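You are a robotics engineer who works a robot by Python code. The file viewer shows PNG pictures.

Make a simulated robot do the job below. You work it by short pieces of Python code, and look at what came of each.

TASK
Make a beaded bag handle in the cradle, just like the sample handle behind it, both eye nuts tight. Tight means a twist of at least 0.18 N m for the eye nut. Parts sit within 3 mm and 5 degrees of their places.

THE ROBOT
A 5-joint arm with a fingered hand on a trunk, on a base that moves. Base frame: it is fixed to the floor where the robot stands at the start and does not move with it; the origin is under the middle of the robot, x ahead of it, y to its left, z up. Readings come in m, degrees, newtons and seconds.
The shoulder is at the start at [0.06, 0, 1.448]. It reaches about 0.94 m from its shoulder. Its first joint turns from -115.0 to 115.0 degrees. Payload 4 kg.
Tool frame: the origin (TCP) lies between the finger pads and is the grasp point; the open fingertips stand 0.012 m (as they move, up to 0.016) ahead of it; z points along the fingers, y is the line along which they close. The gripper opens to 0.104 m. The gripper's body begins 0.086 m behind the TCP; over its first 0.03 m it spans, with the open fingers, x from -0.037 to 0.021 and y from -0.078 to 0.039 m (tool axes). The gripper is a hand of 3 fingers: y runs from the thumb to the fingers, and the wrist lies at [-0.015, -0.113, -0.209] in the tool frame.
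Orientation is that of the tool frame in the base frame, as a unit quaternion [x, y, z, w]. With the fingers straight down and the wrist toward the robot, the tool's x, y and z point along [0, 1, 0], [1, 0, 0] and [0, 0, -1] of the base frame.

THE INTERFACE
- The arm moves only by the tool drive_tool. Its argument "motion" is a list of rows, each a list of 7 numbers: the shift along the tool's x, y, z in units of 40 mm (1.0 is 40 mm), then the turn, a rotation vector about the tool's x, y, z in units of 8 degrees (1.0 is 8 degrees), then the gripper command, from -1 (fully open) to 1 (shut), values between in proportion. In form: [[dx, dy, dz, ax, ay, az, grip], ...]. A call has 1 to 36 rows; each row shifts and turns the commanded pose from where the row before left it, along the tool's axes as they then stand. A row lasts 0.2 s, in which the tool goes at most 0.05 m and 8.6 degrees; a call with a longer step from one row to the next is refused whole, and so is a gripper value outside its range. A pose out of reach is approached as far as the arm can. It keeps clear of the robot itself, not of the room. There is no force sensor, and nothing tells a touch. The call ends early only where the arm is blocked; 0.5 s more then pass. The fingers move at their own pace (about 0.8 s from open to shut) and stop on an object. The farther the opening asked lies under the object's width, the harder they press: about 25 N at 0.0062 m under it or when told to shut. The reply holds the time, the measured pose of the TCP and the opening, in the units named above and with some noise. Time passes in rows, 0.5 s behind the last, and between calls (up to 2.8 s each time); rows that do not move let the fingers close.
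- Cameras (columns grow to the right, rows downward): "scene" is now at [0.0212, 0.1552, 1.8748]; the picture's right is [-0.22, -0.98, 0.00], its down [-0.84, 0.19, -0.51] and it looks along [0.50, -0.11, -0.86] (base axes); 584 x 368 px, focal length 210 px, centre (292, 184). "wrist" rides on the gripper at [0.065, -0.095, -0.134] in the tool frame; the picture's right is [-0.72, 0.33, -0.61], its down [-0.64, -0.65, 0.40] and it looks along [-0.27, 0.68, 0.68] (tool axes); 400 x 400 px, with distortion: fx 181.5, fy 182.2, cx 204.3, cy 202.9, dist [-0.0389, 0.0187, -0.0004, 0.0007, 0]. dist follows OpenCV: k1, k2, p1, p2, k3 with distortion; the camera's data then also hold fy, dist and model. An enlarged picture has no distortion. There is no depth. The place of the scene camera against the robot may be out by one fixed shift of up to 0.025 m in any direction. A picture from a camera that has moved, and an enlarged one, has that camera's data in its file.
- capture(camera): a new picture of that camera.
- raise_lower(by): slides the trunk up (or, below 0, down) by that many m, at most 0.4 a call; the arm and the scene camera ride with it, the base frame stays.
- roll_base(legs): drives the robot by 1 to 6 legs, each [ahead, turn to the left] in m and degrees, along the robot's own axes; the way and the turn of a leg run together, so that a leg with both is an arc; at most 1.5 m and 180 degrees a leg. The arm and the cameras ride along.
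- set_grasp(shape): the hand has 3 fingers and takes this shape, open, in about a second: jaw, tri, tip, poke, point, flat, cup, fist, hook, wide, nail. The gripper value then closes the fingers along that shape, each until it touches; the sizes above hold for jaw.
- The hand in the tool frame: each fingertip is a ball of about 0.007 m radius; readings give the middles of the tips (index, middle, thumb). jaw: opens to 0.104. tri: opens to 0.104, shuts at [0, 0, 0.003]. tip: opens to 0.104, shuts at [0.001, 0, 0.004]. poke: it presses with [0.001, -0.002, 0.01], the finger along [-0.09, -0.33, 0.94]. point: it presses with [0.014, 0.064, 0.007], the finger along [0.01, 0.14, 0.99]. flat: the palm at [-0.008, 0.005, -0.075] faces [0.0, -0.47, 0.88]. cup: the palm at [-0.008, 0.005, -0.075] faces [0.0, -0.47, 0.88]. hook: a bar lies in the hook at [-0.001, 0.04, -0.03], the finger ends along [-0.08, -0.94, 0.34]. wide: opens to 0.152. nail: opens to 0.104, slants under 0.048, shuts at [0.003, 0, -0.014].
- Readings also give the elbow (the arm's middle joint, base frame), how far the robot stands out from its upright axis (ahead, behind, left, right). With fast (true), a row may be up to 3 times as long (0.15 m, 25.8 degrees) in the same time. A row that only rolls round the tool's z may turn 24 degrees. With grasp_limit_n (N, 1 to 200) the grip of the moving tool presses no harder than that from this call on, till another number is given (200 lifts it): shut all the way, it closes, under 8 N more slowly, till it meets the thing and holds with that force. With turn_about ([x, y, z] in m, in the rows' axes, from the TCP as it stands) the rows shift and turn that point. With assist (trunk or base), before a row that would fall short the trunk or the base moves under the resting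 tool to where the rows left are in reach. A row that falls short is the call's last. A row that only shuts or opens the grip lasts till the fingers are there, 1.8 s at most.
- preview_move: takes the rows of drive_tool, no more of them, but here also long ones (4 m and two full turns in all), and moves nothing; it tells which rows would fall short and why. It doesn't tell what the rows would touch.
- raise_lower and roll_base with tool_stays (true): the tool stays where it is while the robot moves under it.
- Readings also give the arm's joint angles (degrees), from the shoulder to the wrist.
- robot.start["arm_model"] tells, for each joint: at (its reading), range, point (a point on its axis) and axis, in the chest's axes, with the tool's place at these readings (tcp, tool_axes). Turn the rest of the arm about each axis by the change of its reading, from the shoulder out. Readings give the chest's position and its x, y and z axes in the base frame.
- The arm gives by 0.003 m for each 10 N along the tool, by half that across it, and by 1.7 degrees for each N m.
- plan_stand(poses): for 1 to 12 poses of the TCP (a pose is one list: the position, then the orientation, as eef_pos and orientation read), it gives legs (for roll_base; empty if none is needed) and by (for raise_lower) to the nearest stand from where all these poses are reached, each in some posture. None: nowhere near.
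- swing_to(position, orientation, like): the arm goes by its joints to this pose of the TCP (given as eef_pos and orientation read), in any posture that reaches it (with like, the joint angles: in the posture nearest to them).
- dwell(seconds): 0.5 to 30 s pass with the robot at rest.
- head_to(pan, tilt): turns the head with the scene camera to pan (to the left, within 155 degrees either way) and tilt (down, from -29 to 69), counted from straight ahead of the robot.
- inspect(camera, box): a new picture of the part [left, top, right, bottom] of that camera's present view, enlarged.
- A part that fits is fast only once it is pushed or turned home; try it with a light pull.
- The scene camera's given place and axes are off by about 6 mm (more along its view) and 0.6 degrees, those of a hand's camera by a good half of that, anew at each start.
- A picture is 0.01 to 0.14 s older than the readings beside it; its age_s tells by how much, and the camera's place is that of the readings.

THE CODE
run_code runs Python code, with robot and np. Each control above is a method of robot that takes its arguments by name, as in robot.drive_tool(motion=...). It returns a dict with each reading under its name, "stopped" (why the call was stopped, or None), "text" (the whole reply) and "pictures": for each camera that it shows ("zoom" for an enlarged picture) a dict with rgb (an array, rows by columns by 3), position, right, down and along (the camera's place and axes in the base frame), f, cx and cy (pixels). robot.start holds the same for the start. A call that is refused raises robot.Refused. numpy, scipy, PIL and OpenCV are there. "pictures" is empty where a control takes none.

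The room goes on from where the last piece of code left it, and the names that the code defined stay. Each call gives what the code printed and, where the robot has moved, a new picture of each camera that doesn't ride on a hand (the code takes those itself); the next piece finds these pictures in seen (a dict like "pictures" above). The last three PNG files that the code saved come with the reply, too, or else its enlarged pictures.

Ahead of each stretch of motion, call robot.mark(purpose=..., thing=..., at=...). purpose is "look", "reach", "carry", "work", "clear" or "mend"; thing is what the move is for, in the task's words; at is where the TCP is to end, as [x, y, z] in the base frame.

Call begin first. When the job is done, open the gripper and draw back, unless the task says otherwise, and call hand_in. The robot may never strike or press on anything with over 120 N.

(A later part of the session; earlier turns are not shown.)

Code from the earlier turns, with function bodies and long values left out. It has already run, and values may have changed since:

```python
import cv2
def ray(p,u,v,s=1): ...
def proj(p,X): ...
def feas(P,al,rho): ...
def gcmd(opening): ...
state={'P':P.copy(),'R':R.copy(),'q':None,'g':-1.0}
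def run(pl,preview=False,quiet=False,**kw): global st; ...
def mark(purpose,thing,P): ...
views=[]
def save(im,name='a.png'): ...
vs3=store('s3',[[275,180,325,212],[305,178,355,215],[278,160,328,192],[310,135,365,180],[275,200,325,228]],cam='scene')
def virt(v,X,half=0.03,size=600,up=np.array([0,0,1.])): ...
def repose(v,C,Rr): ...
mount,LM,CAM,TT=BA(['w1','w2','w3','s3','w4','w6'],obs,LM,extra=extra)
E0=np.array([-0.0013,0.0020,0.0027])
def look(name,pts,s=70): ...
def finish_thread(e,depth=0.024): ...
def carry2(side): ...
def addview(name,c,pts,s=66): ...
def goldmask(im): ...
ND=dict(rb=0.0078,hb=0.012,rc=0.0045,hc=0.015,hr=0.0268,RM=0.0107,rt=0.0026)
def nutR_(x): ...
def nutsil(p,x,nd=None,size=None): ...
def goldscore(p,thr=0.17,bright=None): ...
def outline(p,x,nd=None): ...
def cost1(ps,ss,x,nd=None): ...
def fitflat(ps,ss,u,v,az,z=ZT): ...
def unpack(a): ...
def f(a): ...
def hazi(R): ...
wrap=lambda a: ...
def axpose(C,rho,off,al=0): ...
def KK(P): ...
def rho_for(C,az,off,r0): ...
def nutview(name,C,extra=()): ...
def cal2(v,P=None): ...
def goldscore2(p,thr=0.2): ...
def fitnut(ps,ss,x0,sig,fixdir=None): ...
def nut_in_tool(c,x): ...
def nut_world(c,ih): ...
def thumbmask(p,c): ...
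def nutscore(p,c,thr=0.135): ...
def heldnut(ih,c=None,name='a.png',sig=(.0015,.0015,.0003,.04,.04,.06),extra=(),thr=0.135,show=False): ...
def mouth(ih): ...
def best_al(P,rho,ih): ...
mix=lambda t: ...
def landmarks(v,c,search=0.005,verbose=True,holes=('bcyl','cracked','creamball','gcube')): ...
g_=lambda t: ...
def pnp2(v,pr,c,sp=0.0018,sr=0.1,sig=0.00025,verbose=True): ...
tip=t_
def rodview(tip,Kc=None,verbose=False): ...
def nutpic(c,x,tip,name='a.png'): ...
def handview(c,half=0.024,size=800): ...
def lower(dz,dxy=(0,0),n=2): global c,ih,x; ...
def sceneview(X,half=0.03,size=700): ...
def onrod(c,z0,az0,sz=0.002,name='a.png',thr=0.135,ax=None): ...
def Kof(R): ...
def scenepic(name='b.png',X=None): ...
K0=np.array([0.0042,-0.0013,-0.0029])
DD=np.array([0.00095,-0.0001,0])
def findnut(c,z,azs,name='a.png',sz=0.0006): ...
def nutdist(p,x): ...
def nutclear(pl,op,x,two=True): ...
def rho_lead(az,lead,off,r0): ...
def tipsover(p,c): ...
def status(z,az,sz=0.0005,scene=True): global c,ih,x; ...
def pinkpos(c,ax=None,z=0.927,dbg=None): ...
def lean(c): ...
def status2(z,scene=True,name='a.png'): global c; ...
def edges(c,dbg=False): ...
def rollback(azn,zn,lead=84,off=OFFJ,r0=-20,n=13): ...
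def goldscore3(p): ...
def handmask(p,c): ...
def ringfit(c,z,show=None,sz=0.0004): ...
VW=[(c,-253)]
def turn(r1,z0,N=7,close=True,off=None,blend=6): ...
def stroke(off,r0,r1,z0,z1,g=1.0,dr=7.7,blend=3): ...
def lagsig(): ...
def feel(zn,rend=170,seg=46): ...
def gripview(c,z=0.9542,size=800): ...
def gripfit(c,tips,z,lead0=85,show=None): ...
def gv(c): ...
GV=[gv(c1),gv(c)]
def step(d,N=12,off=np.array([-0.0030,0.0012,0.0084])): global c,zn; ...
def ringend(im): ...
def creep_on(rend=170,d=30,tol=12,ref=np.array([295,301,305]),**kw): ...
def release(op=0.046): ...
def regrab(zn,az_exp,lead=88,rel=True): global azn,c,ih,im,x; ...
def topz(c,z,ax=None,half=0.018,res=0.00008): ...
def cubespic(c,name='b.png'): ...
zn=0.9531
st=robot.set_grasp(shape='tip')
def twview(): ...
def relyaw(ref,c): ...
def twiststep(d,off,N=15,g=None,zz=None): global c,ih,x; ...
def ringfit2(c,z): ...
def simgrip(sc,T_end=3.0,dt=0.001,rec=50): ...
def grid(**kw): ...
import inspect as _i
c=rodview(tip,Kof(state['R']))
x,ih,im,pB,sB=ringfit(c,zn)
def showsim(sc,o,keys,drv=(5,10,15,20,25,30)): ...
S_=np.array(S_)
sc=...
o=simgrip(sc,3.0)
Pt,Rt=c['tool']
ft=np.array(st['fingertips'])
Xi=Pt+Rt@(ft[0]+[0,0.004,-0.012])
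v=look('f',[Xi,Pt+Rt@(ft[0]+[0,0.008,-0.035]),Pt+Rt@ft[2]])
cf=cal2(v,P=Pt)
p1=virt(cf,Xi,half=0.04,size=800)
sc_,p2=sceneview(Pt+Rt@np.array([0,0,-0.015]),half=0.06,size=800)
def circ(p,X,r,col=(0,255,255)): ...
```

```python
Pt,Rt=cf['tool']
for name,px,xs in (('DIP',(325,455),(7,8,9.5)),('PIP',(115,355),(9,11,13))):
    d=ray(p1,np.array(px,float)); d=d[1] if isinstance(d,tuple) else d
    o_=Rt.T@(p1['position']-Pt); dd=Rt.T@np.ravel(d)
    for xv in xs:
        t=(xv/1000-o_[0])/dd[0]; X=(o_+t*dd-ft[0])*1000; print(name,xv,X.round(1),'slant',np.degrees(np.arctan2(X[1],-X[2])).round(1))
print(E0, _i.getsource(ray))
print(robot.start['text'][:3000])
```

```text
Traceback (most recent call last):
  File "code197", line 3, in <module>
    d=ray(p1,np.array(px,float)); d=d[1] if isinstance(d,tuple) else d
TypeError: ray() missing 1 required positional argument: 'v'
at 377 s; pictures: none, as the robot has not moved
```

```python
for name,px,xs in (('DIP',(325,455),(7,8,9.5)),('PIP',(115,355),(9,11,13))):
    d=p1['along']+p1['right']*(px[0]-p1['cx'])/p1['f']+p1['down']*(px[1]-p1['cy'])/p1['f']
    o_=Rt.T@(p1['position']-Pt); dd=Rt.T@np.ravel(d)
    for xv in xs:
        t=(xv/1000-o_[0])/dd[0]; X=(o_+t*dd-ft[0])*1000; print(name,xv,X.round(1),'slant',np.degrees(np.arctan2(X[1],-X[2])).round(1))
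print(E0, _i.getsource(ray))
print(robot.start['text'][:3000])
# scene picture: same joints, on the -x side
for name,px in (('tipball',(490,580)),('DIP',(612,572)),('thumb ball',(148,388)),('thumb IP',(195,330))):
    d=p2['along']+p2['right']*(px[0]-p2['cx'])/p2['f']+p2['down']*(px[1]-p2['cy'])/p2['f']
    o_=Rt.T@(p2['position']-Pt); dd=Rt.T@d
    for xv in (0,-7.5):
        t=(xv/1000-o_[0])/dd[0]; print(name,xv,((o_+t*dd)*1000).round(1))
```

```text
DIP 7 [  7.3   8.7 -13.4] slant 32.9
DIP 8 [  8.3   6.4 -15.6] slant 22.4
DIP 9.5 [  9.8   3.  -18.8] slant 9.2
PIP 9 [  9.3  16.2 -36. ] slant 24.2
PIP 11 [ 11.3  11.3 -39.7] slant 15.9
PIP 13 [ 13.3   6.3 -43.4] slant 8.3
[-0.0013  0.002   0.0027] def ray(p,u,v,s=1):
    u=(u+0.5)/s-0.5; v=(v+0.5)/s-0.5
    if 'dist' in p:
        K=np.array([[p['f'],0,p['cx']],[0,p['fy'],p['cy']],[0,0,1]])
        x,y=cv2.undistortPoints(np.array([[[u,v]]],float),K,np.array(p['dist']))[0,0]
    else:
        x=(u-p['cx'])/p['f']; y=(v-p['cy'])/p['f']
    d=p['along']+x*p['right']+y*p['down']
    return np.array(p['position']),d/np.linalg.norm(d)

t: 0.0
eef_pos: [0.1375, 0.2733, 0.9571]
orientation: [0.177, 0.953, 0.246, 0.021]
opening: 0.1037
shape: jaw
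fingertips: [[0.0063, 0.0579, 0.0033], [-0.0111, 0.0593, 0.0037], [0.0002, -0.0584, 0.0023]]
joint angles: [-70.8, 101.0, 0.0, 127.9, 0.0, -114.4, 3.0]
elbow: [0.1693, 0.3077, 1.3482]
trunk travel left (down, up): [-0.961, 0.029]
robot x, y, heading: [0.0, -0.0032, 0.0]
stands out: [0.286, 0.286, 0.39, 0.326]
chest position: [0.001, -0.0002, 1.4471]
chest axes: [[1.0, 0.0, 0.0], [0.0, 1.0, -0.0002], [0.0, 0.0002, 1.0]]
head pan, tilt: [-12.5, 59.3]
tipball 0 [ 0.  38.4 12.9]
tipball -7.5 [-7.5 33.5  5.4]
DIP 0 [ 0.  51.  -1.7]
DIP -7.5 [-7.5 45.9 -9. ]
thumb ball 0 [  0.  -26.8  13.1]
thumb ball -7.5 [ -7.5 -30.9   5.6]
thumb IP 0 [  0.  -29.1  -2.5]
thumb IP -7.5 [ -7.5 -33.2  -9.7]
at 377 s; pictures: none, as the robot has not moved
```

```python
HH=np.array([0,0.7986,-0.6018]); UP=np.array([0,-0.6018,-0.7986])
def iball(op): return np.array([0.0001,0.0070+op/2,0.0040+0.018*op])
def eyeoff(op,h,z=0,xx=0): return iball(op)-h*HH-z*UP-np.array([xx,0,0])
def impliedC(ih): return state['P']+state['R']@(ih['c']+DD)
def eyepose(C,rho,op,h,z=0): return axpose(C,rho,eyeoff(op,h,z)+DD,0)
def eyerel(ih):
    d=np.array(st['fingertips'][0])-ih['c']; return np.array([d[0],d@HH,d@UP])*1000
CC=impliedC(ih); print(CC,CC+K0,np.r_[x[:2],x[2]+ND['hr']])
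azn=np.degrees(x[5]); AX=(CC+K0)[:2]
r1=rho_lead(azn,86,eyeoff(0.024,0.013,0.001),60); print(r1)
q0=state['q'].copy(); q1=eyepose(CC,r1,0.024,0.013,0.001); print(q0,q1)
off0=ih['c'].copy(); off1=eyeoff(0.024,0.013,0.001); n=8; pl=[]
for i in range(1,n+1):
    t=i/n; s=0.5*t+0.5*t*t*(3-2*t); op=0.05+(0.024-0.05)*np.clip((t-0.4)/0.6,0,1)
    pl.append((axpose(CC,q0[4]+(r1-q0[4])*s,off0+(off1-off0)*s+DD,0),gcmd(op)))
# clearance of the tips to the ring along the way
def tipclear(q,op,C,az):
    R=feas(q[:3],0,q[4]); out=[]
    for b,dr in ((iball(op),np.array([0,0.55,-0.83])),(np.array([0,-0.0076-op/2,0.0032]),np.array([0,-0.5,-0.86]))):
        dm=1
        for s in (0,0.004,0.008,0.012):
            L=q[:3]+R@(b+s*dr+DD)-C; a=np.array([np.cos(np.radians(az)),np.sin(np.radians(az)),0]); la=L@a; rr=np.hypot(la,L[2])+1e-9
            Q=a*la/rr*ND['RM']; Q[2]=L[2]/rr*ND['RM']; dm=min(dm,np.linalg.norm(L-Q)-ND['rt']-0.007)
            rh=np.hypot(L[0],L[1]); zz=L[2]+ND['hr']
            for A,B in (((0.0078,-0.02),(0.00765,0.0115)),((0.00765,0.0115),(0.0045,0.0148))):
                A=np.array(A); e=np.array(B)-A; pq=A+np.clip((np.array([rh,zz])-A)@e/(e@e),0,1)*e; dm=min(dm,np.linalg.norm([rh,zz]-pq)-0.007)
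        out.append(dm*1000)
    return np.round(out,1)
for q,g in pl: print(q.round(4),round((1-g)*0.052,4),tipclear(q,(1-g)*0.052,CC,azn))
print(run(pl,preview=True))
```

```text
[0.6043 0.4938 0.9811] [0.6085 0.49   0.9782] [0.6087 0.4891 0.9781]
53.797374536645705
[  0.5992   0.4921   0.9899   0.     108.6227] [ 0.6036  0.4928  0.997   0.     53.7974]
[  0.5996   0.4919   0.9905   0.     104.0182] 0.05 [11.2 17.6]
[ 0.6003  0.4917  0.9913  0.     97.4863] 0.05 [11.2 18.8]
[ 0.6011  0.4916  0.9923  0.     89.6694] 0.05 [10.8 20.1]
[ 0.6019  0.4916  0.9934  0.     81.21  ] 0.0457 [ 9.1 19.5]
[ 0.6026  0.4918  0.9945  0.     72.7507] 0.0403 [ 7.7 18.2]
[ 0.6031  0.4922  0.9956  0.     64.9338] 0.0348 [ 7.2 16.7]
[ 0.6034  0.4925  0.9964  0.     58.4018] 0.0294 [ 7.2 15. ]
[ 0.6036  0.4928  0.997   0.     53.7974] 0.024 [ 6.5 12.9]
every row is in reach
fingertips at the last pose, as now bent (base frame): [[0.768, 0.099, 0.973], [0.759, 0.097, 1.036], [0.772, 0.15, 1.013]]
at 377 s; pictures: scene
```

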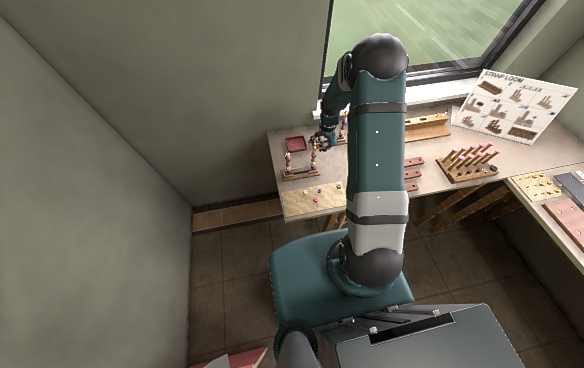

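```python
mark('reach','right eye nut',pl[-1][0][:3]); run(pl)
def eyelook(z=None):
    global c,x,ih,im
    c=rodview(tip,Kof(state['R'])); x,ih,im,pB,sB=ringfit(c,zn if z is None else z)
    Pt,Rt=c['tool']; ft=np.array(st['fingertips']); p=virt(c,x[:3]+[0,0,0.022],half=0.028,size=800); p['rgb']=np.ascontiguousarray(outline(p,x))
    for k in (0,2): circ(p,Pt+Rt@ft[k],0.007,(255,0,255))
    sc_,ps=sceneview(x[:3]+[0,0,0.02],half=0.035,size=800)
    save(np.hstack([p['rgb'],ps['rgb']]),'a.png')
    print('tips',st['fingertips'],st['opening'],'index rel. eye (x,h,z)',eyerel(ih).round(1),'implied C',((impliedC(ih)-CC)*1000).round(1))
eyelook()
```

```text
t 379.3 rows 8 stopped None P [0.6055 0.4909 0.9953] err mm [ 1.8377 -1.9193 -1.7152] ang [0.07 0.37 0.16] open 0.0257
pnp [-0.15 -0.09 -0.01] [-0.003  0.005 -0.057] res [0.1 1.5 0.1 1.4 0.6 1.5]
nut [ 0.76 -1.42 -1.13] az 29.5 lead 86.5 q 0.37 ring in tool [ 0.2 10.2 12.6]
tips [[0.0015, 0.0129, 0.0022], [-0.0091, -0.0045, -0.0489], [0.001, -0.0149, 0.0011]] 0.0257 index rel. eye (x,h,z) [1.3 8.4 6.7] implied C [ 0.6 -0.9 -0.2]
at 379 s; pictures: scene, a.png
```

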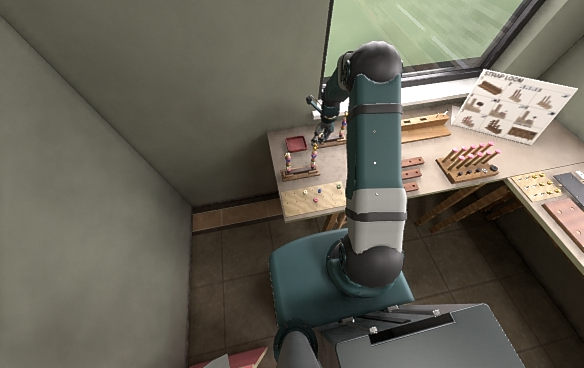

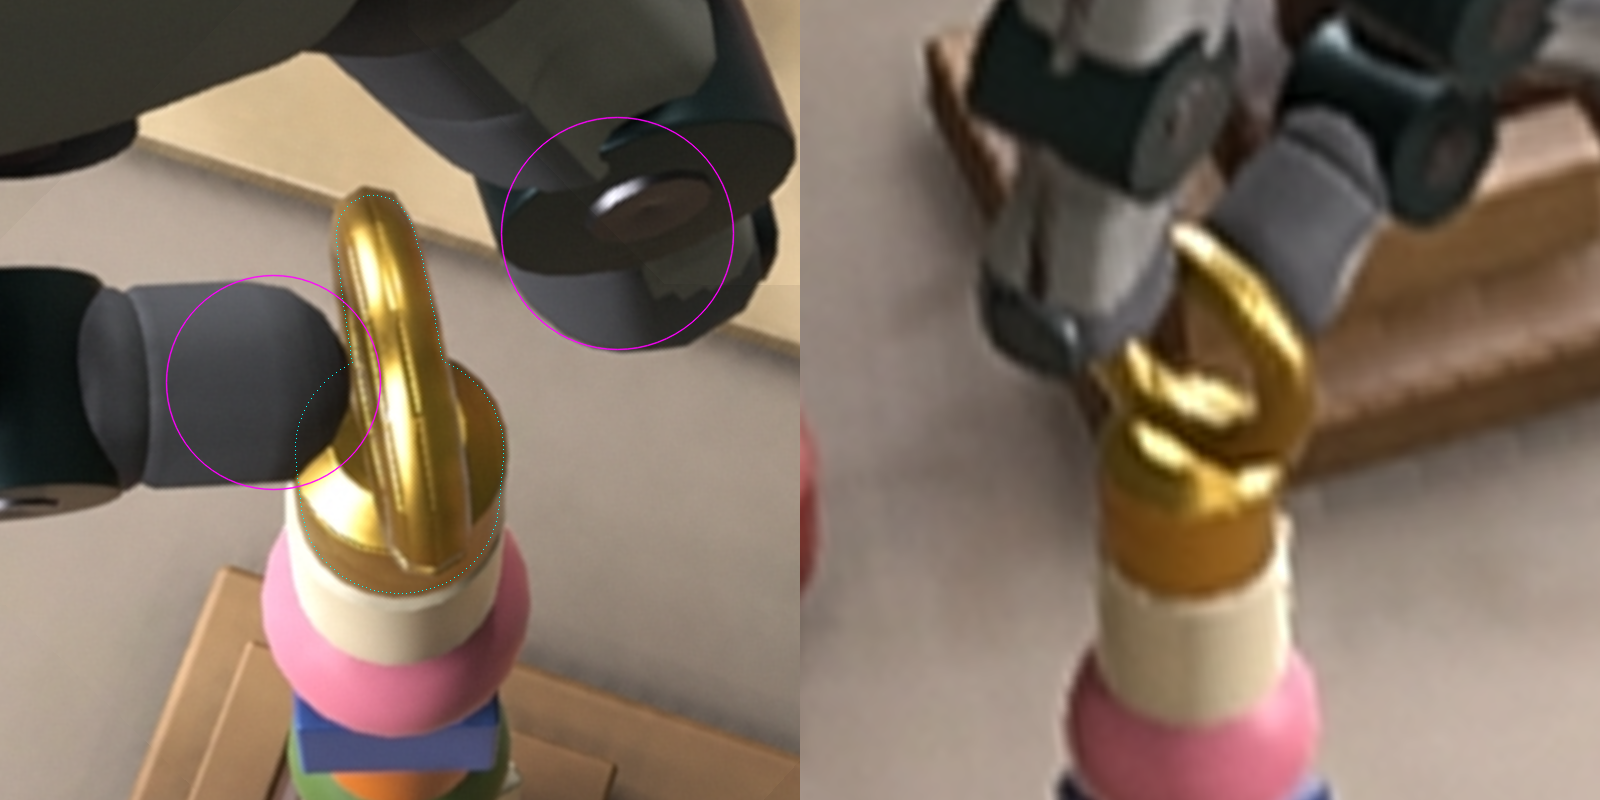

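```python
for i in range(3):
    r_=robot.capture(camera='wrist'); print(r_.get('t'),r_.get('fingertips'),r_.get('opening'))
print(r_['text'])
```

```text
None None None
None None None
None None None
taken
at 379 s; pictures: none, as the robot has not moved
```

```python
st=robot.dwell(seconds=0.5); print(st['t']); eyelook()
```

```text
379.8
pnp [-0.01 -0.13  0.01] [-0.005 -0.    -0.07 ] res [0.1 1.4 0.1 1.3 0.5 1.5]
nut [ 0.71 -1.46 -1.1 ] az 28.4 lead 87.5 q 0.43 ring in tool [ 0.  10.1 12.7]
tips [[-0.0001, 0.019, 0.0037], [-0.0089, -0.0037, -0.0468], [0.0004, -0.0203, 0.0032]] 0.0238 index rel. eye (x,h,z) [-0.1 12.5  1.8] implied C [ 0.3 -0.9 -0.2]
at 380 s; pictures: scene, a.png
```

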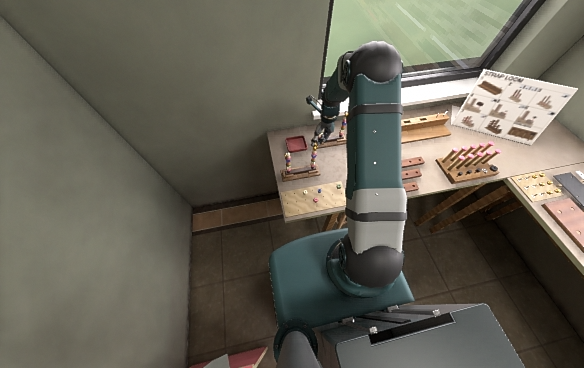

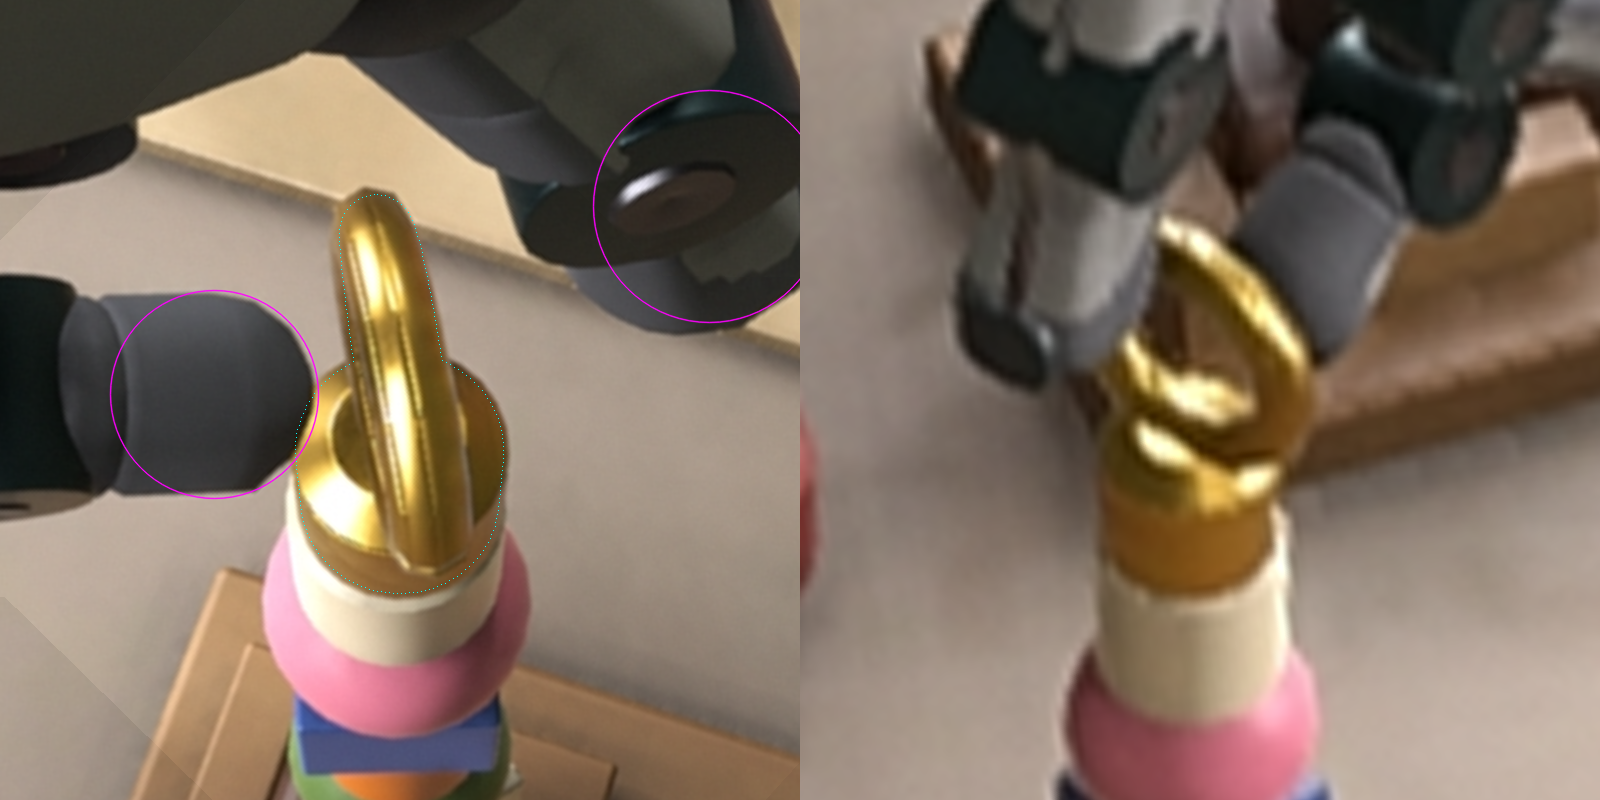

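```python
CC=CC+np.array([0.0003,-0.0008,-0.0001]); r=state['q'][4]
q1=axpose(CC,r,eyeoff(0.0,0.0015,0.0011)+DD,0); q0=state['q'].copy(); print(q0,q1)
for op in (0.024,0.018,0.012,0.006,0): print(op,tipclear(q1,op,CC,29.5))
mark('reach','right eye nut',q1[:3])
pl=[(q0+(q1-q0)*0.6,gcmd(0.024)),(q1,gcmd(0.024)),(q1,1.0)]
run(pl,grasp_limit_n=4); eyelook()
```

```text
[ 0.6036  0.4928  0.997   0.     53.7974] [ 0.603   0.494   0.9894  0.     53.7974]
0.024 [ 0.3 11. ]
0.018 [0.1 8.2]
0.012 [0.6 5.4]
0.006 [1.1 2.7]
0 [0.2 0.2]
t 381.9 rows 3 stopped None P [0.6055 0.4916 0.9881] err mm [ 2.5424 -2.3511 -1.3483] ang [ 0.1   0.31 -0.1 ] open 0.0146
pnp [-0.42  0.04  0.29] [ 0.01   0.045 -0.023] res [0.  1.3 0.1 1.4 0.4 1.6]
nut [-1.29 -0.74 -0.89] az -5.6 lead 121.6 q 0.25 ring in tool [-1.2  5.6  6.9]
tips [[-0.0001, 0.019, 0.0037], [-0.0088, -0.0047, -0.0492], [0.0003, -0.009, 0.0026]] 0.0146 index rel. eye (x,h,z) [ 1.1 12.6 -5.6] implied C [-1.8  0.7 -0.3]
at 382 s; pictures: scene, a.png
```

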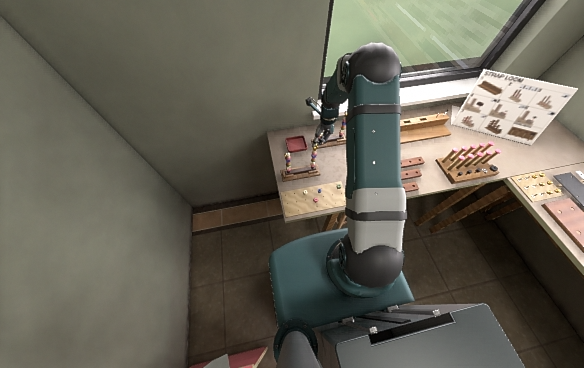

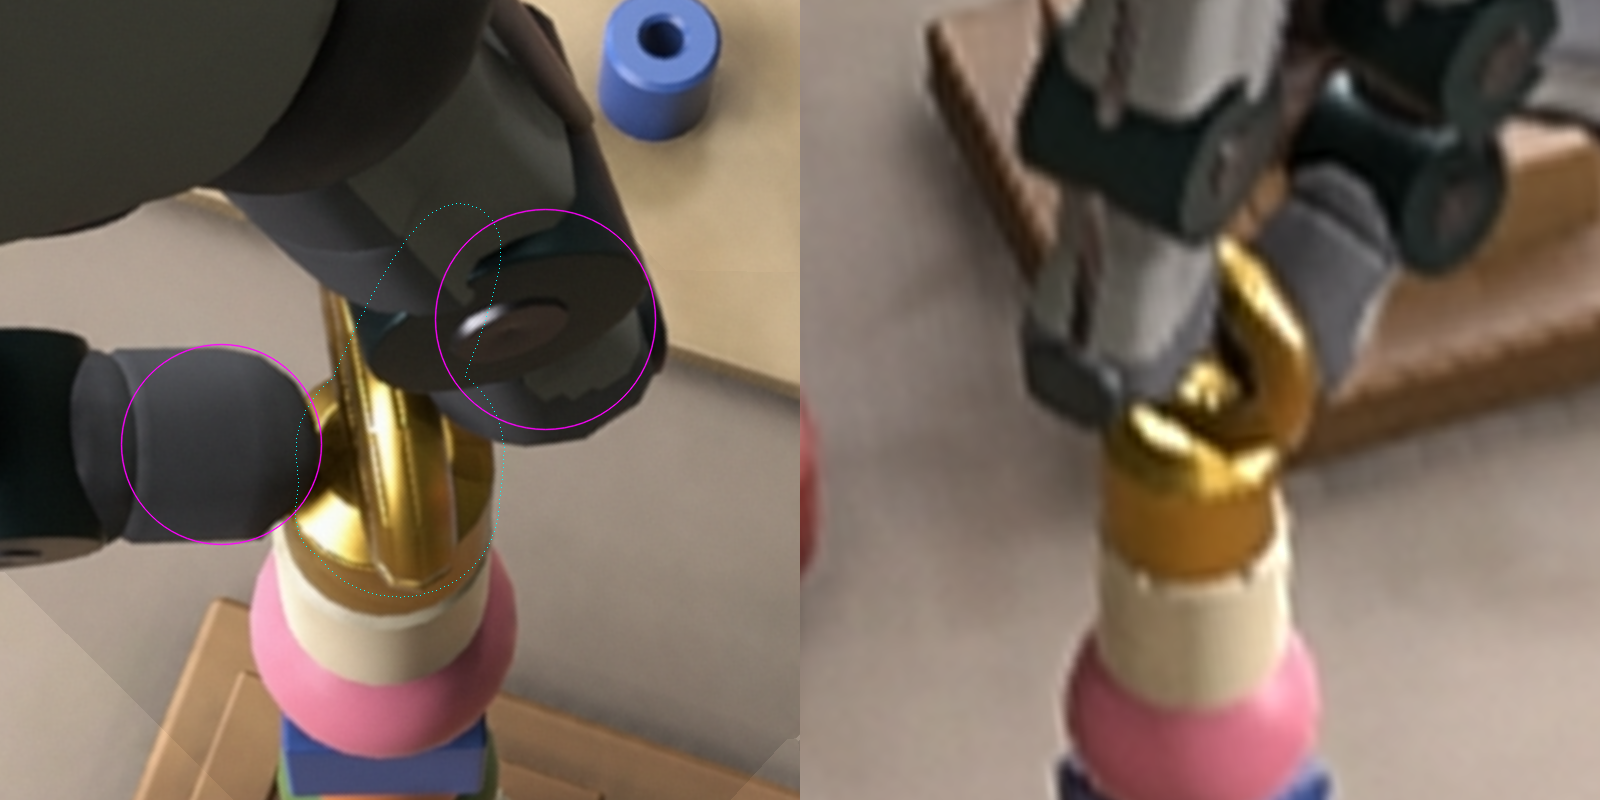

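```python
def eyepic(X=None):
    global c
    c=rodview(tip,Kof(state['R'])); X=CC+K0 if X is None else X
    Pt,Rt=c['tool']; ft=np.array(st['fingertips']); p=virt(c,X-[0,0,0.003],half=0.028,size=800); p['rgb']=np.ascontiguousarray(p['rgb'])
    for k in (0,2): circ(p,Pt+Rt@ft[k],0.007,(255,0,255))
    sc_,ps=sceneview(X-[0,0,0.005],half=0.035,size=800); save(np.hstack([p['rgb'],ps['rgb']]),'a.png')
    d=ft[0]-Rt.T@(X-Pt); print('tips',st['fingertips'],st['opening'],'index rel. nominal eye',(np.array([d[0],d@HH,d@UP])*1000).round(1),'lean',(lean(c)*1000).round(1))
q=state['q'].copy(); q[2]+=0.0013
mark('reach','right eye nut',q[:3]); run([(q,1.0),(q,1.0)],grasp_limit_n=4); eyepic()
```

```text
t 382.5 rows 2 stopped None P [0.606  0.4909 0.9895] err mm [ 3.079  -3.0805 -1.2483] ang [ 0.1   0.31 -0.1 ] open 0.0129
pnp [-0.18  0.2  -0.17] [ 0.013 -0.009 -0.058] res [0.1 1.4 0.1 1.3 0.8 1.5]
tips [[-0.0001, 0.019, 0.0037], [-0.008, -0.0041, -0.0536], [0.0005, -0.0082, 0.0023]] 0.0129 index rel. nominal eye [ 1.5 12.1 -1.1] lean [ 2.1 -0.8]
at 383 s; pictures: scene, a.png
```

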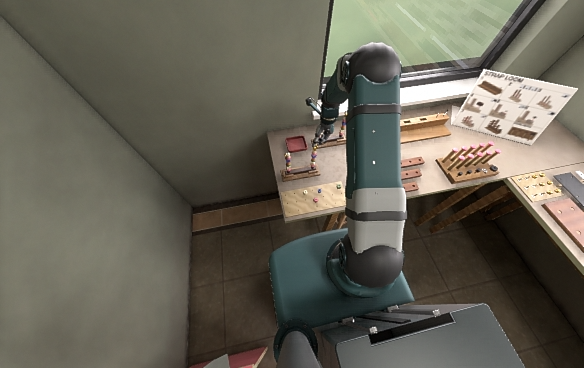

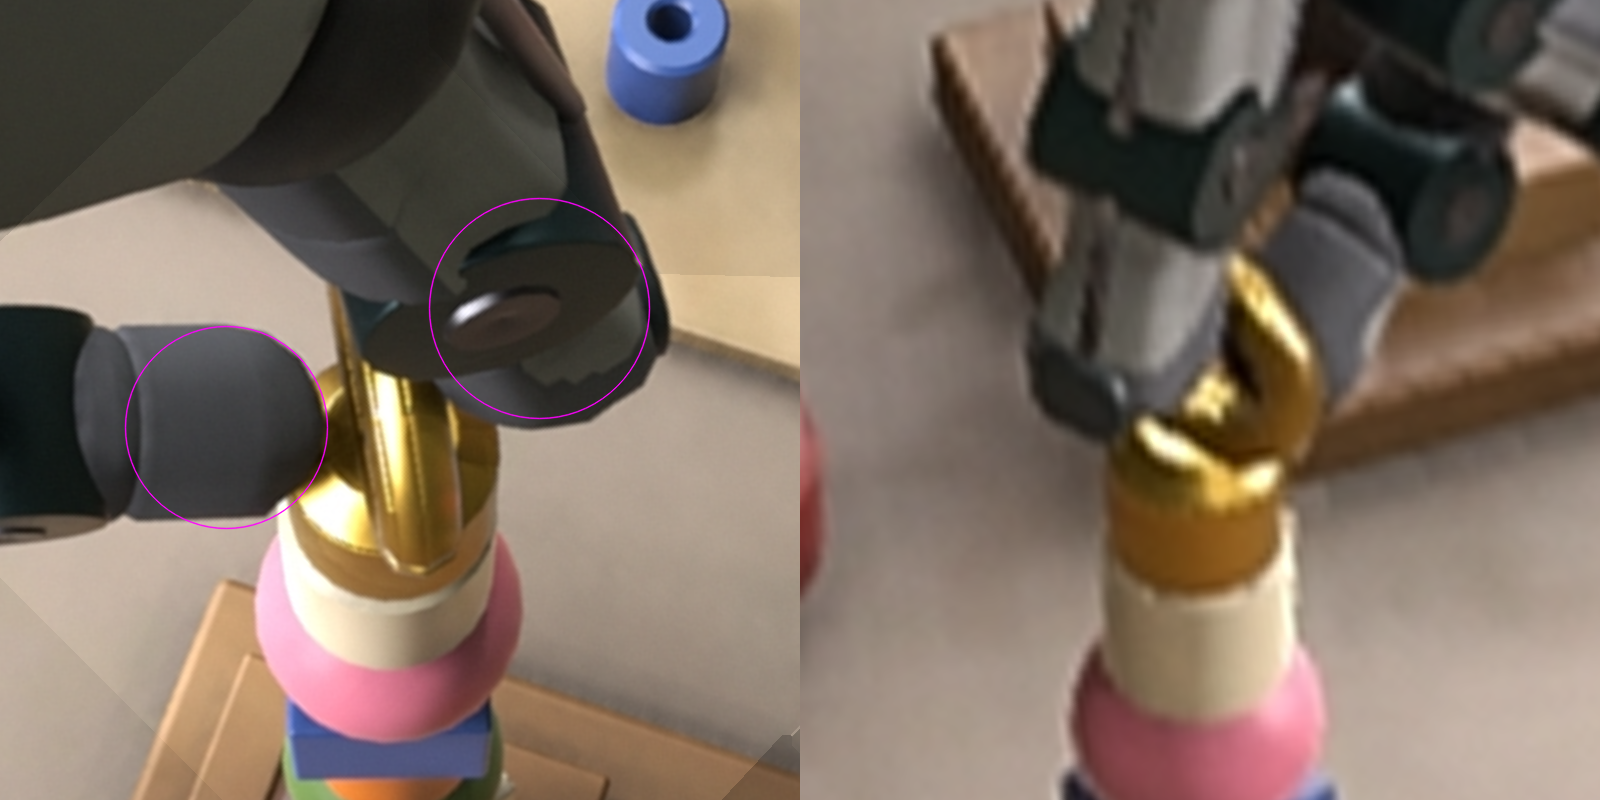

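```python
def eyepic(X=None):
    global c
    c=rodview(tip,Kof(state['R'])); X=CC+K0 if X is None else X
    Pt,Rt=c['tool']; ft=np.array(st['fingertips'])+E0; p=virt(c,X-[0,0,0.003],half=0.028,size=800); p['rgb']=np.ascontiguousarray(p['rgb'])
    for k in (0,2): circ(p,Pt+Rt@ft[k],0.007,(255,0,255))
    sc_,ps=sceneview(X-[0,0,0.005],half=0.035,size=800); save(np.hstack([p['rgb'],ps['rgb']]),'a.png')
    d=ft[0]-Rt.T@(X-Pt); print('tips',st['fingertips'],st['opening'],'index rel. nominal eye',(np.array([d[0],d@HH,d@UP])*1000).round(1),'lean',(lean(c)*1000).round(1))
r=state['q'][4]; qA=axpose(CC,r,eyeoff(0.008,0.0070,0.0018)+DD,0); print(state['q'],qA)
for op in (0.024,0.016,0.008,0.004): print(op,tipclear(qA,op,CC,29.5))
mark('reach','right eye nut',qA[:3]); run([(qA,gcmd(0.022)),(qA,gcmd(0.022)),(qA,gcmd(0.008))],grasp_limit_n=3); eyepic()
```

```text
[ 0.603   0.494   0.9907  0.     53.7974] [ 0.604   0.4918  0.9927  0.     53.7974]
0.024 [ 4.3 10.2]
0.016 [4.2 6.3]
0.008 [1.8 2.3]
0.004 [-0.2  0.4]
t 384.5 rows 3 stopped None P [0.6064 0.4896 0.9913] err mm [ 2.418  -2.212  -1.3706] ang [0.08 0.34 0.  ] open 0.0113
pnp [-0.1   0.04  0.2 ] [0.009 0.035 0.008] res [0.1 1.4 0.5 1.  1.2 0.8 1.1]
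tips [[0.001, 0.0123, 0.003], [-0.0091, -0.0025, -0.0531], [0.0, -0.0088, 0.0015]] 0.0113 index rel. nominal eye [1.1 9.5 2.4] lean [ 3.5 -1.9]
at 385 s; pictures: scene, a.png
```

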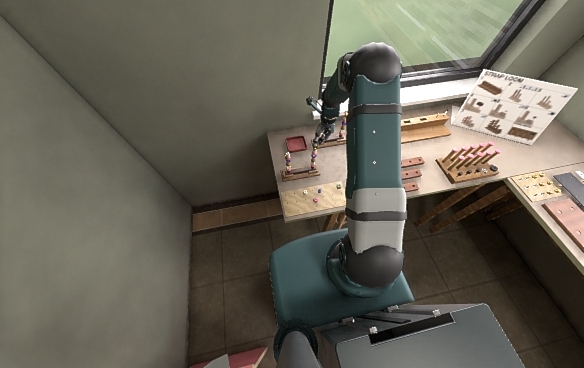

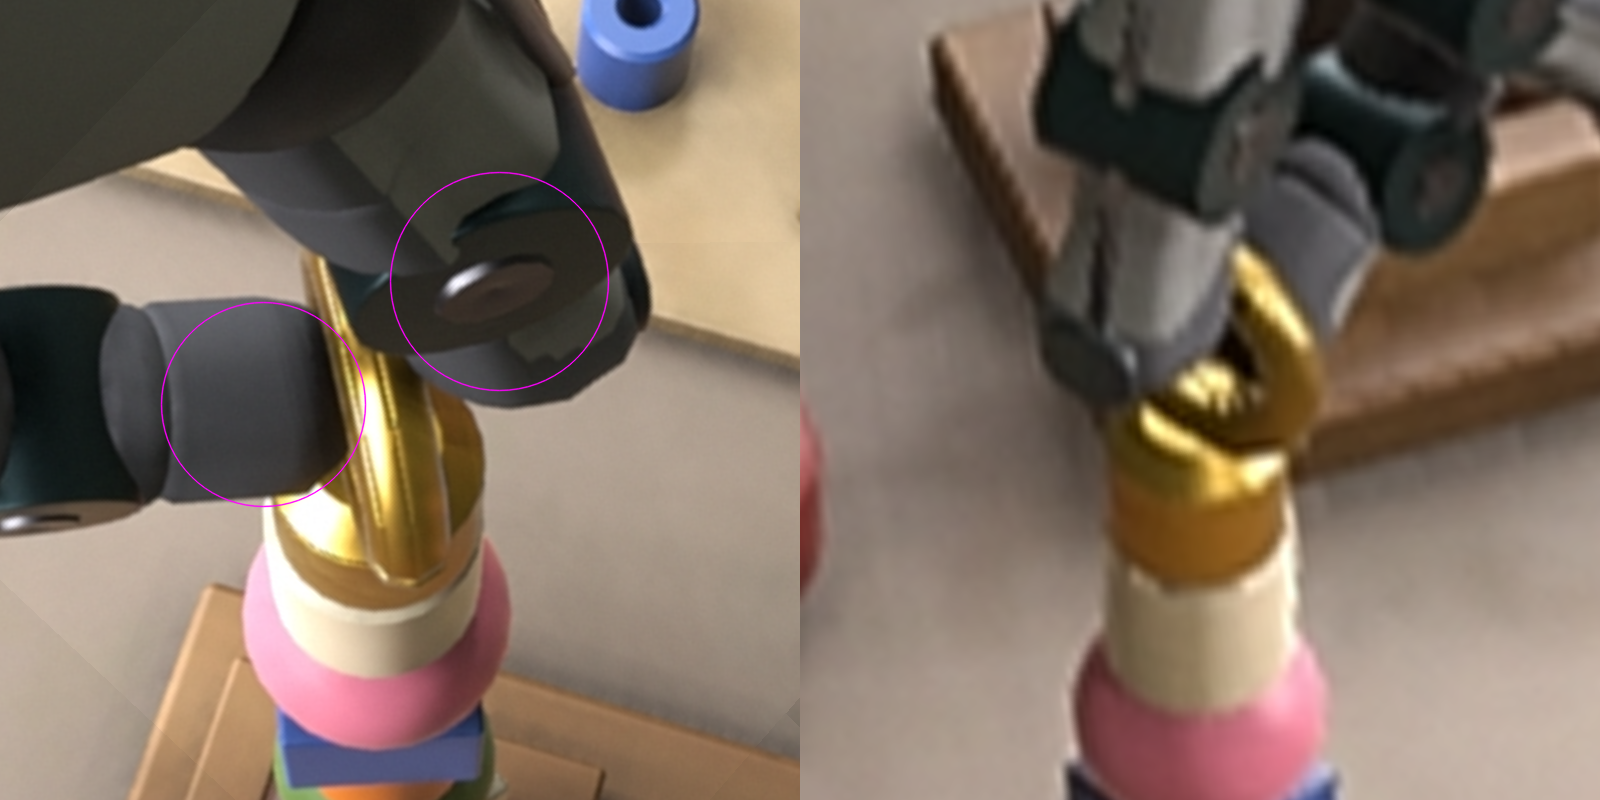

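```python
def iball(op): return np.array([0.0003,0.0070+op/2,0.0028+0.04*op])
XE=np.array([0.6092,0.4885,0.9782])
qB=axpose(CC,r,eyeoff(0.008,0.0018,-0.0011)+DD,0); q0=state['q'].copy(); print(q0,qB)
mark('reach','right eye nut',qB[:3]); run([(q0+(qB-q0)*t,gcmd(0.008)) for t in (0.35,0.75,1)],grasp_limit_n=3); eyepic(XE)
```

```text
[ 0.604   0.4918  0.9927  0.     53.7974] [ 0.6013  0.4969  0.989   0.     53.7974]
t 385.4 rows 3 stopped None P [0.6041 0.4924 0.9886] err mm [ 2.8596 -4.5064 -0.3529] ang [ 0.11  0.06 -0.1 ] open 0.0119
pnp [ 0.51 -0.98  0.49] [-0.061  0.029 -0.041] res [0.2 1.5 0.1 1.5 0.7 1.7]
tips [[0.001, 0.0123, 0.003], [-0.0087, -0.0036, -0.0542], [0.0003, -0.0098, 0.0018]] 0.0119 index rel. nominal eye [ 0.7  4.9 -0.8] lean [-0.8 -0.3]
at 385 s; pictures: scene, a.png
```

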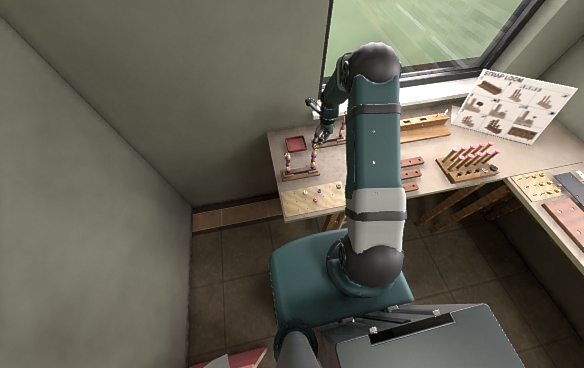

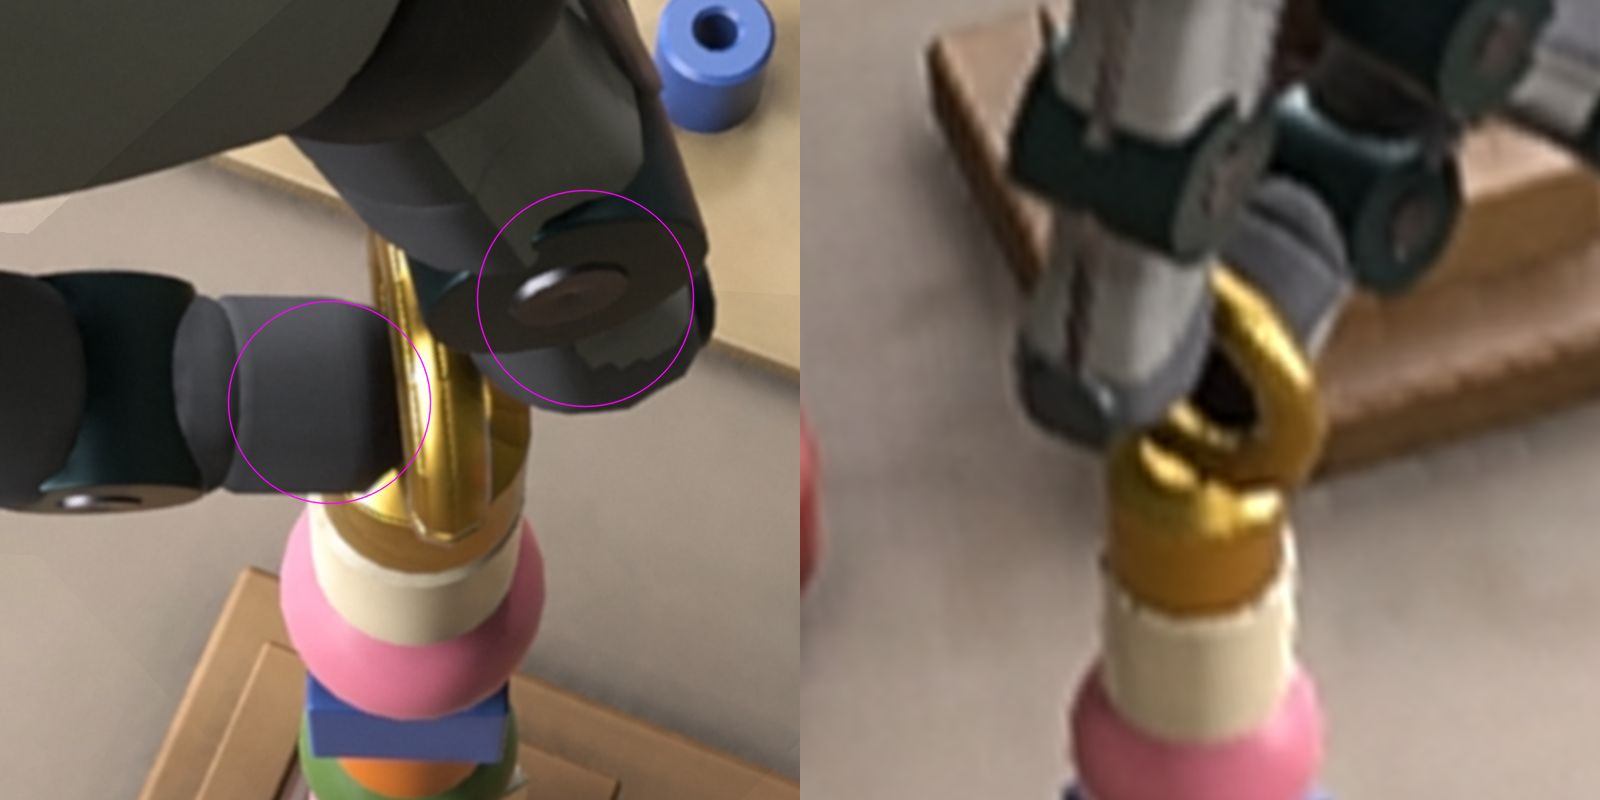

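```python
sc_,ps=sceneview(XE-[0,0,0.002],half=0.03,size=900)
Pt,Rt=c['tool']; ft=np.array(st['fingertips'])+E0
xr=np.r_[XE[:2]+np.array([-0.0006,0.0012]),0.9529,0,0,np.radians(29.5)]
im0=ps['rgb'].copy(); ps['rgb']=np.ascontiguousarray(outline(ps,xr))
for k in (0,2): circ(ps,Pt+Rt@ft[k],0.007,(255,0,255))
for s in (0.005,0.01): circ(ps,Pt+Rt@(ft[0]+s*np.array([0,0.57,-0.82])),0.0067,(255,255,0))
save(np.hstack([im0,ps['rgb']]),'a.png')
```

```text
at 385 s; pictures: a.png
```

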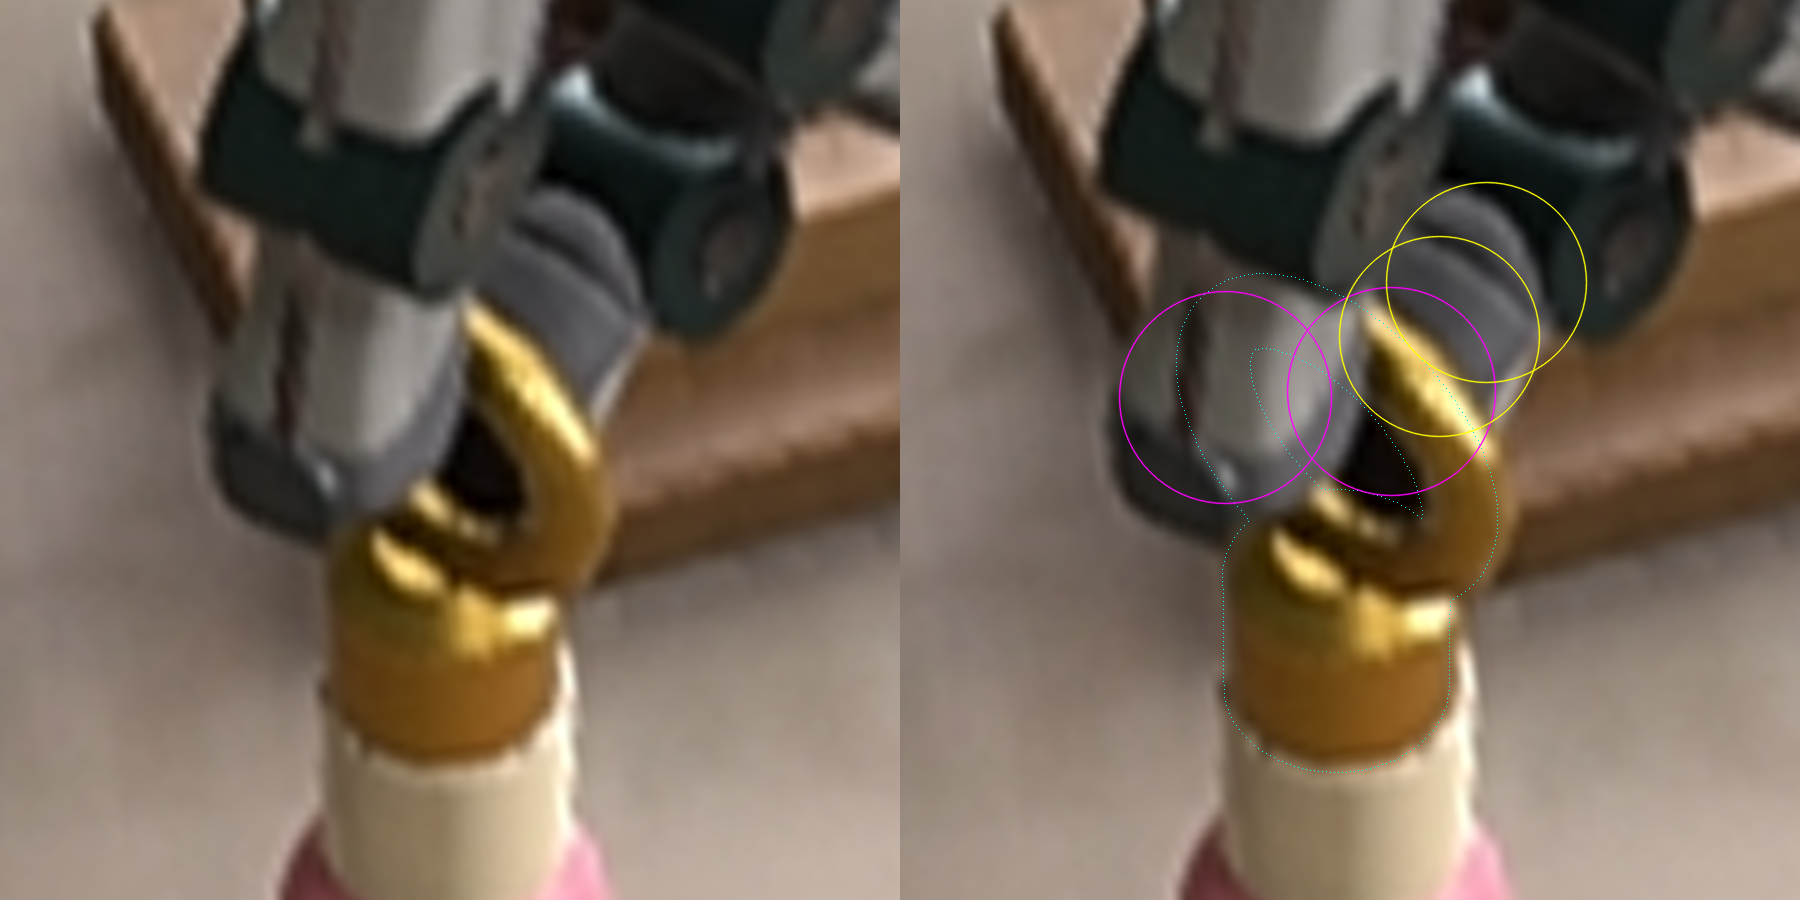

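```python
for i in range(-8,0): print(i,views[i]['name'],views[i]['cmd'][0].round(4),views[i]['meas'][0].round(4))
def rescene(sv): return repose(sv,CAM['s3'][0]+(sv['base']['position']-vs3['base']['position']),CAM['s3'][1])
ims=[]
for i,tips in ((-6,[[-0.0001,0.019,0.0037],[0.0004,-0.0203,0.0032]]),(-8,[[-0.0003,0.032,0.0049],[-0.0002,-0.0326,0.0038]])):
    sv=views[i]; P_,R_=sv['cmd']; P_=P_+Kof(R_)+np.array([0.0004,-0.0007,0])
    p=virt(rescene(sv),XE+[0,0,0.003],half=0.03 if i==-6 else 0.045,size=900); p['rgb']=np.ascontiguousarray(outline(p,np.r_[XE[:2],0.9529,0,0,np.radians(29.5)]))
    for t_ in tips: circ(p,P_+R_@(np.array(t_)+E0),0.007,(255,0,255))
    ims.append(p['rgb'])
save(np.hstack(ims),'a.png')
```

```text
-8 s [0.5992 0.4921 0.9899] [0.6008 0.4887 0.9881]
-7 s [0.6036 0.4928 0.997 ] [0.6055 0.4909 0.9953]
-6 s [0.6036 0.4928 0.997 ] [0.6056 0.4909 0.9954]
-5 s [0.603  0.494  0.9894] [0.6055 0.4916 0.9881]
-4 s [0.603  0.494  0.9907] [0.606  0.4909 0.9895]
-3 s [0.604  0.4918 0.9927] [0.6064 0.4896 0.9913]
-2 s [0.6013 0.4969 0.989 ] [0.6041 0.4924 0.9886]
-1 s [0.6013 0.4969 0.989 ] [0.6041 0.4924 0.9886]
at 385 s; pictures: a.png
```

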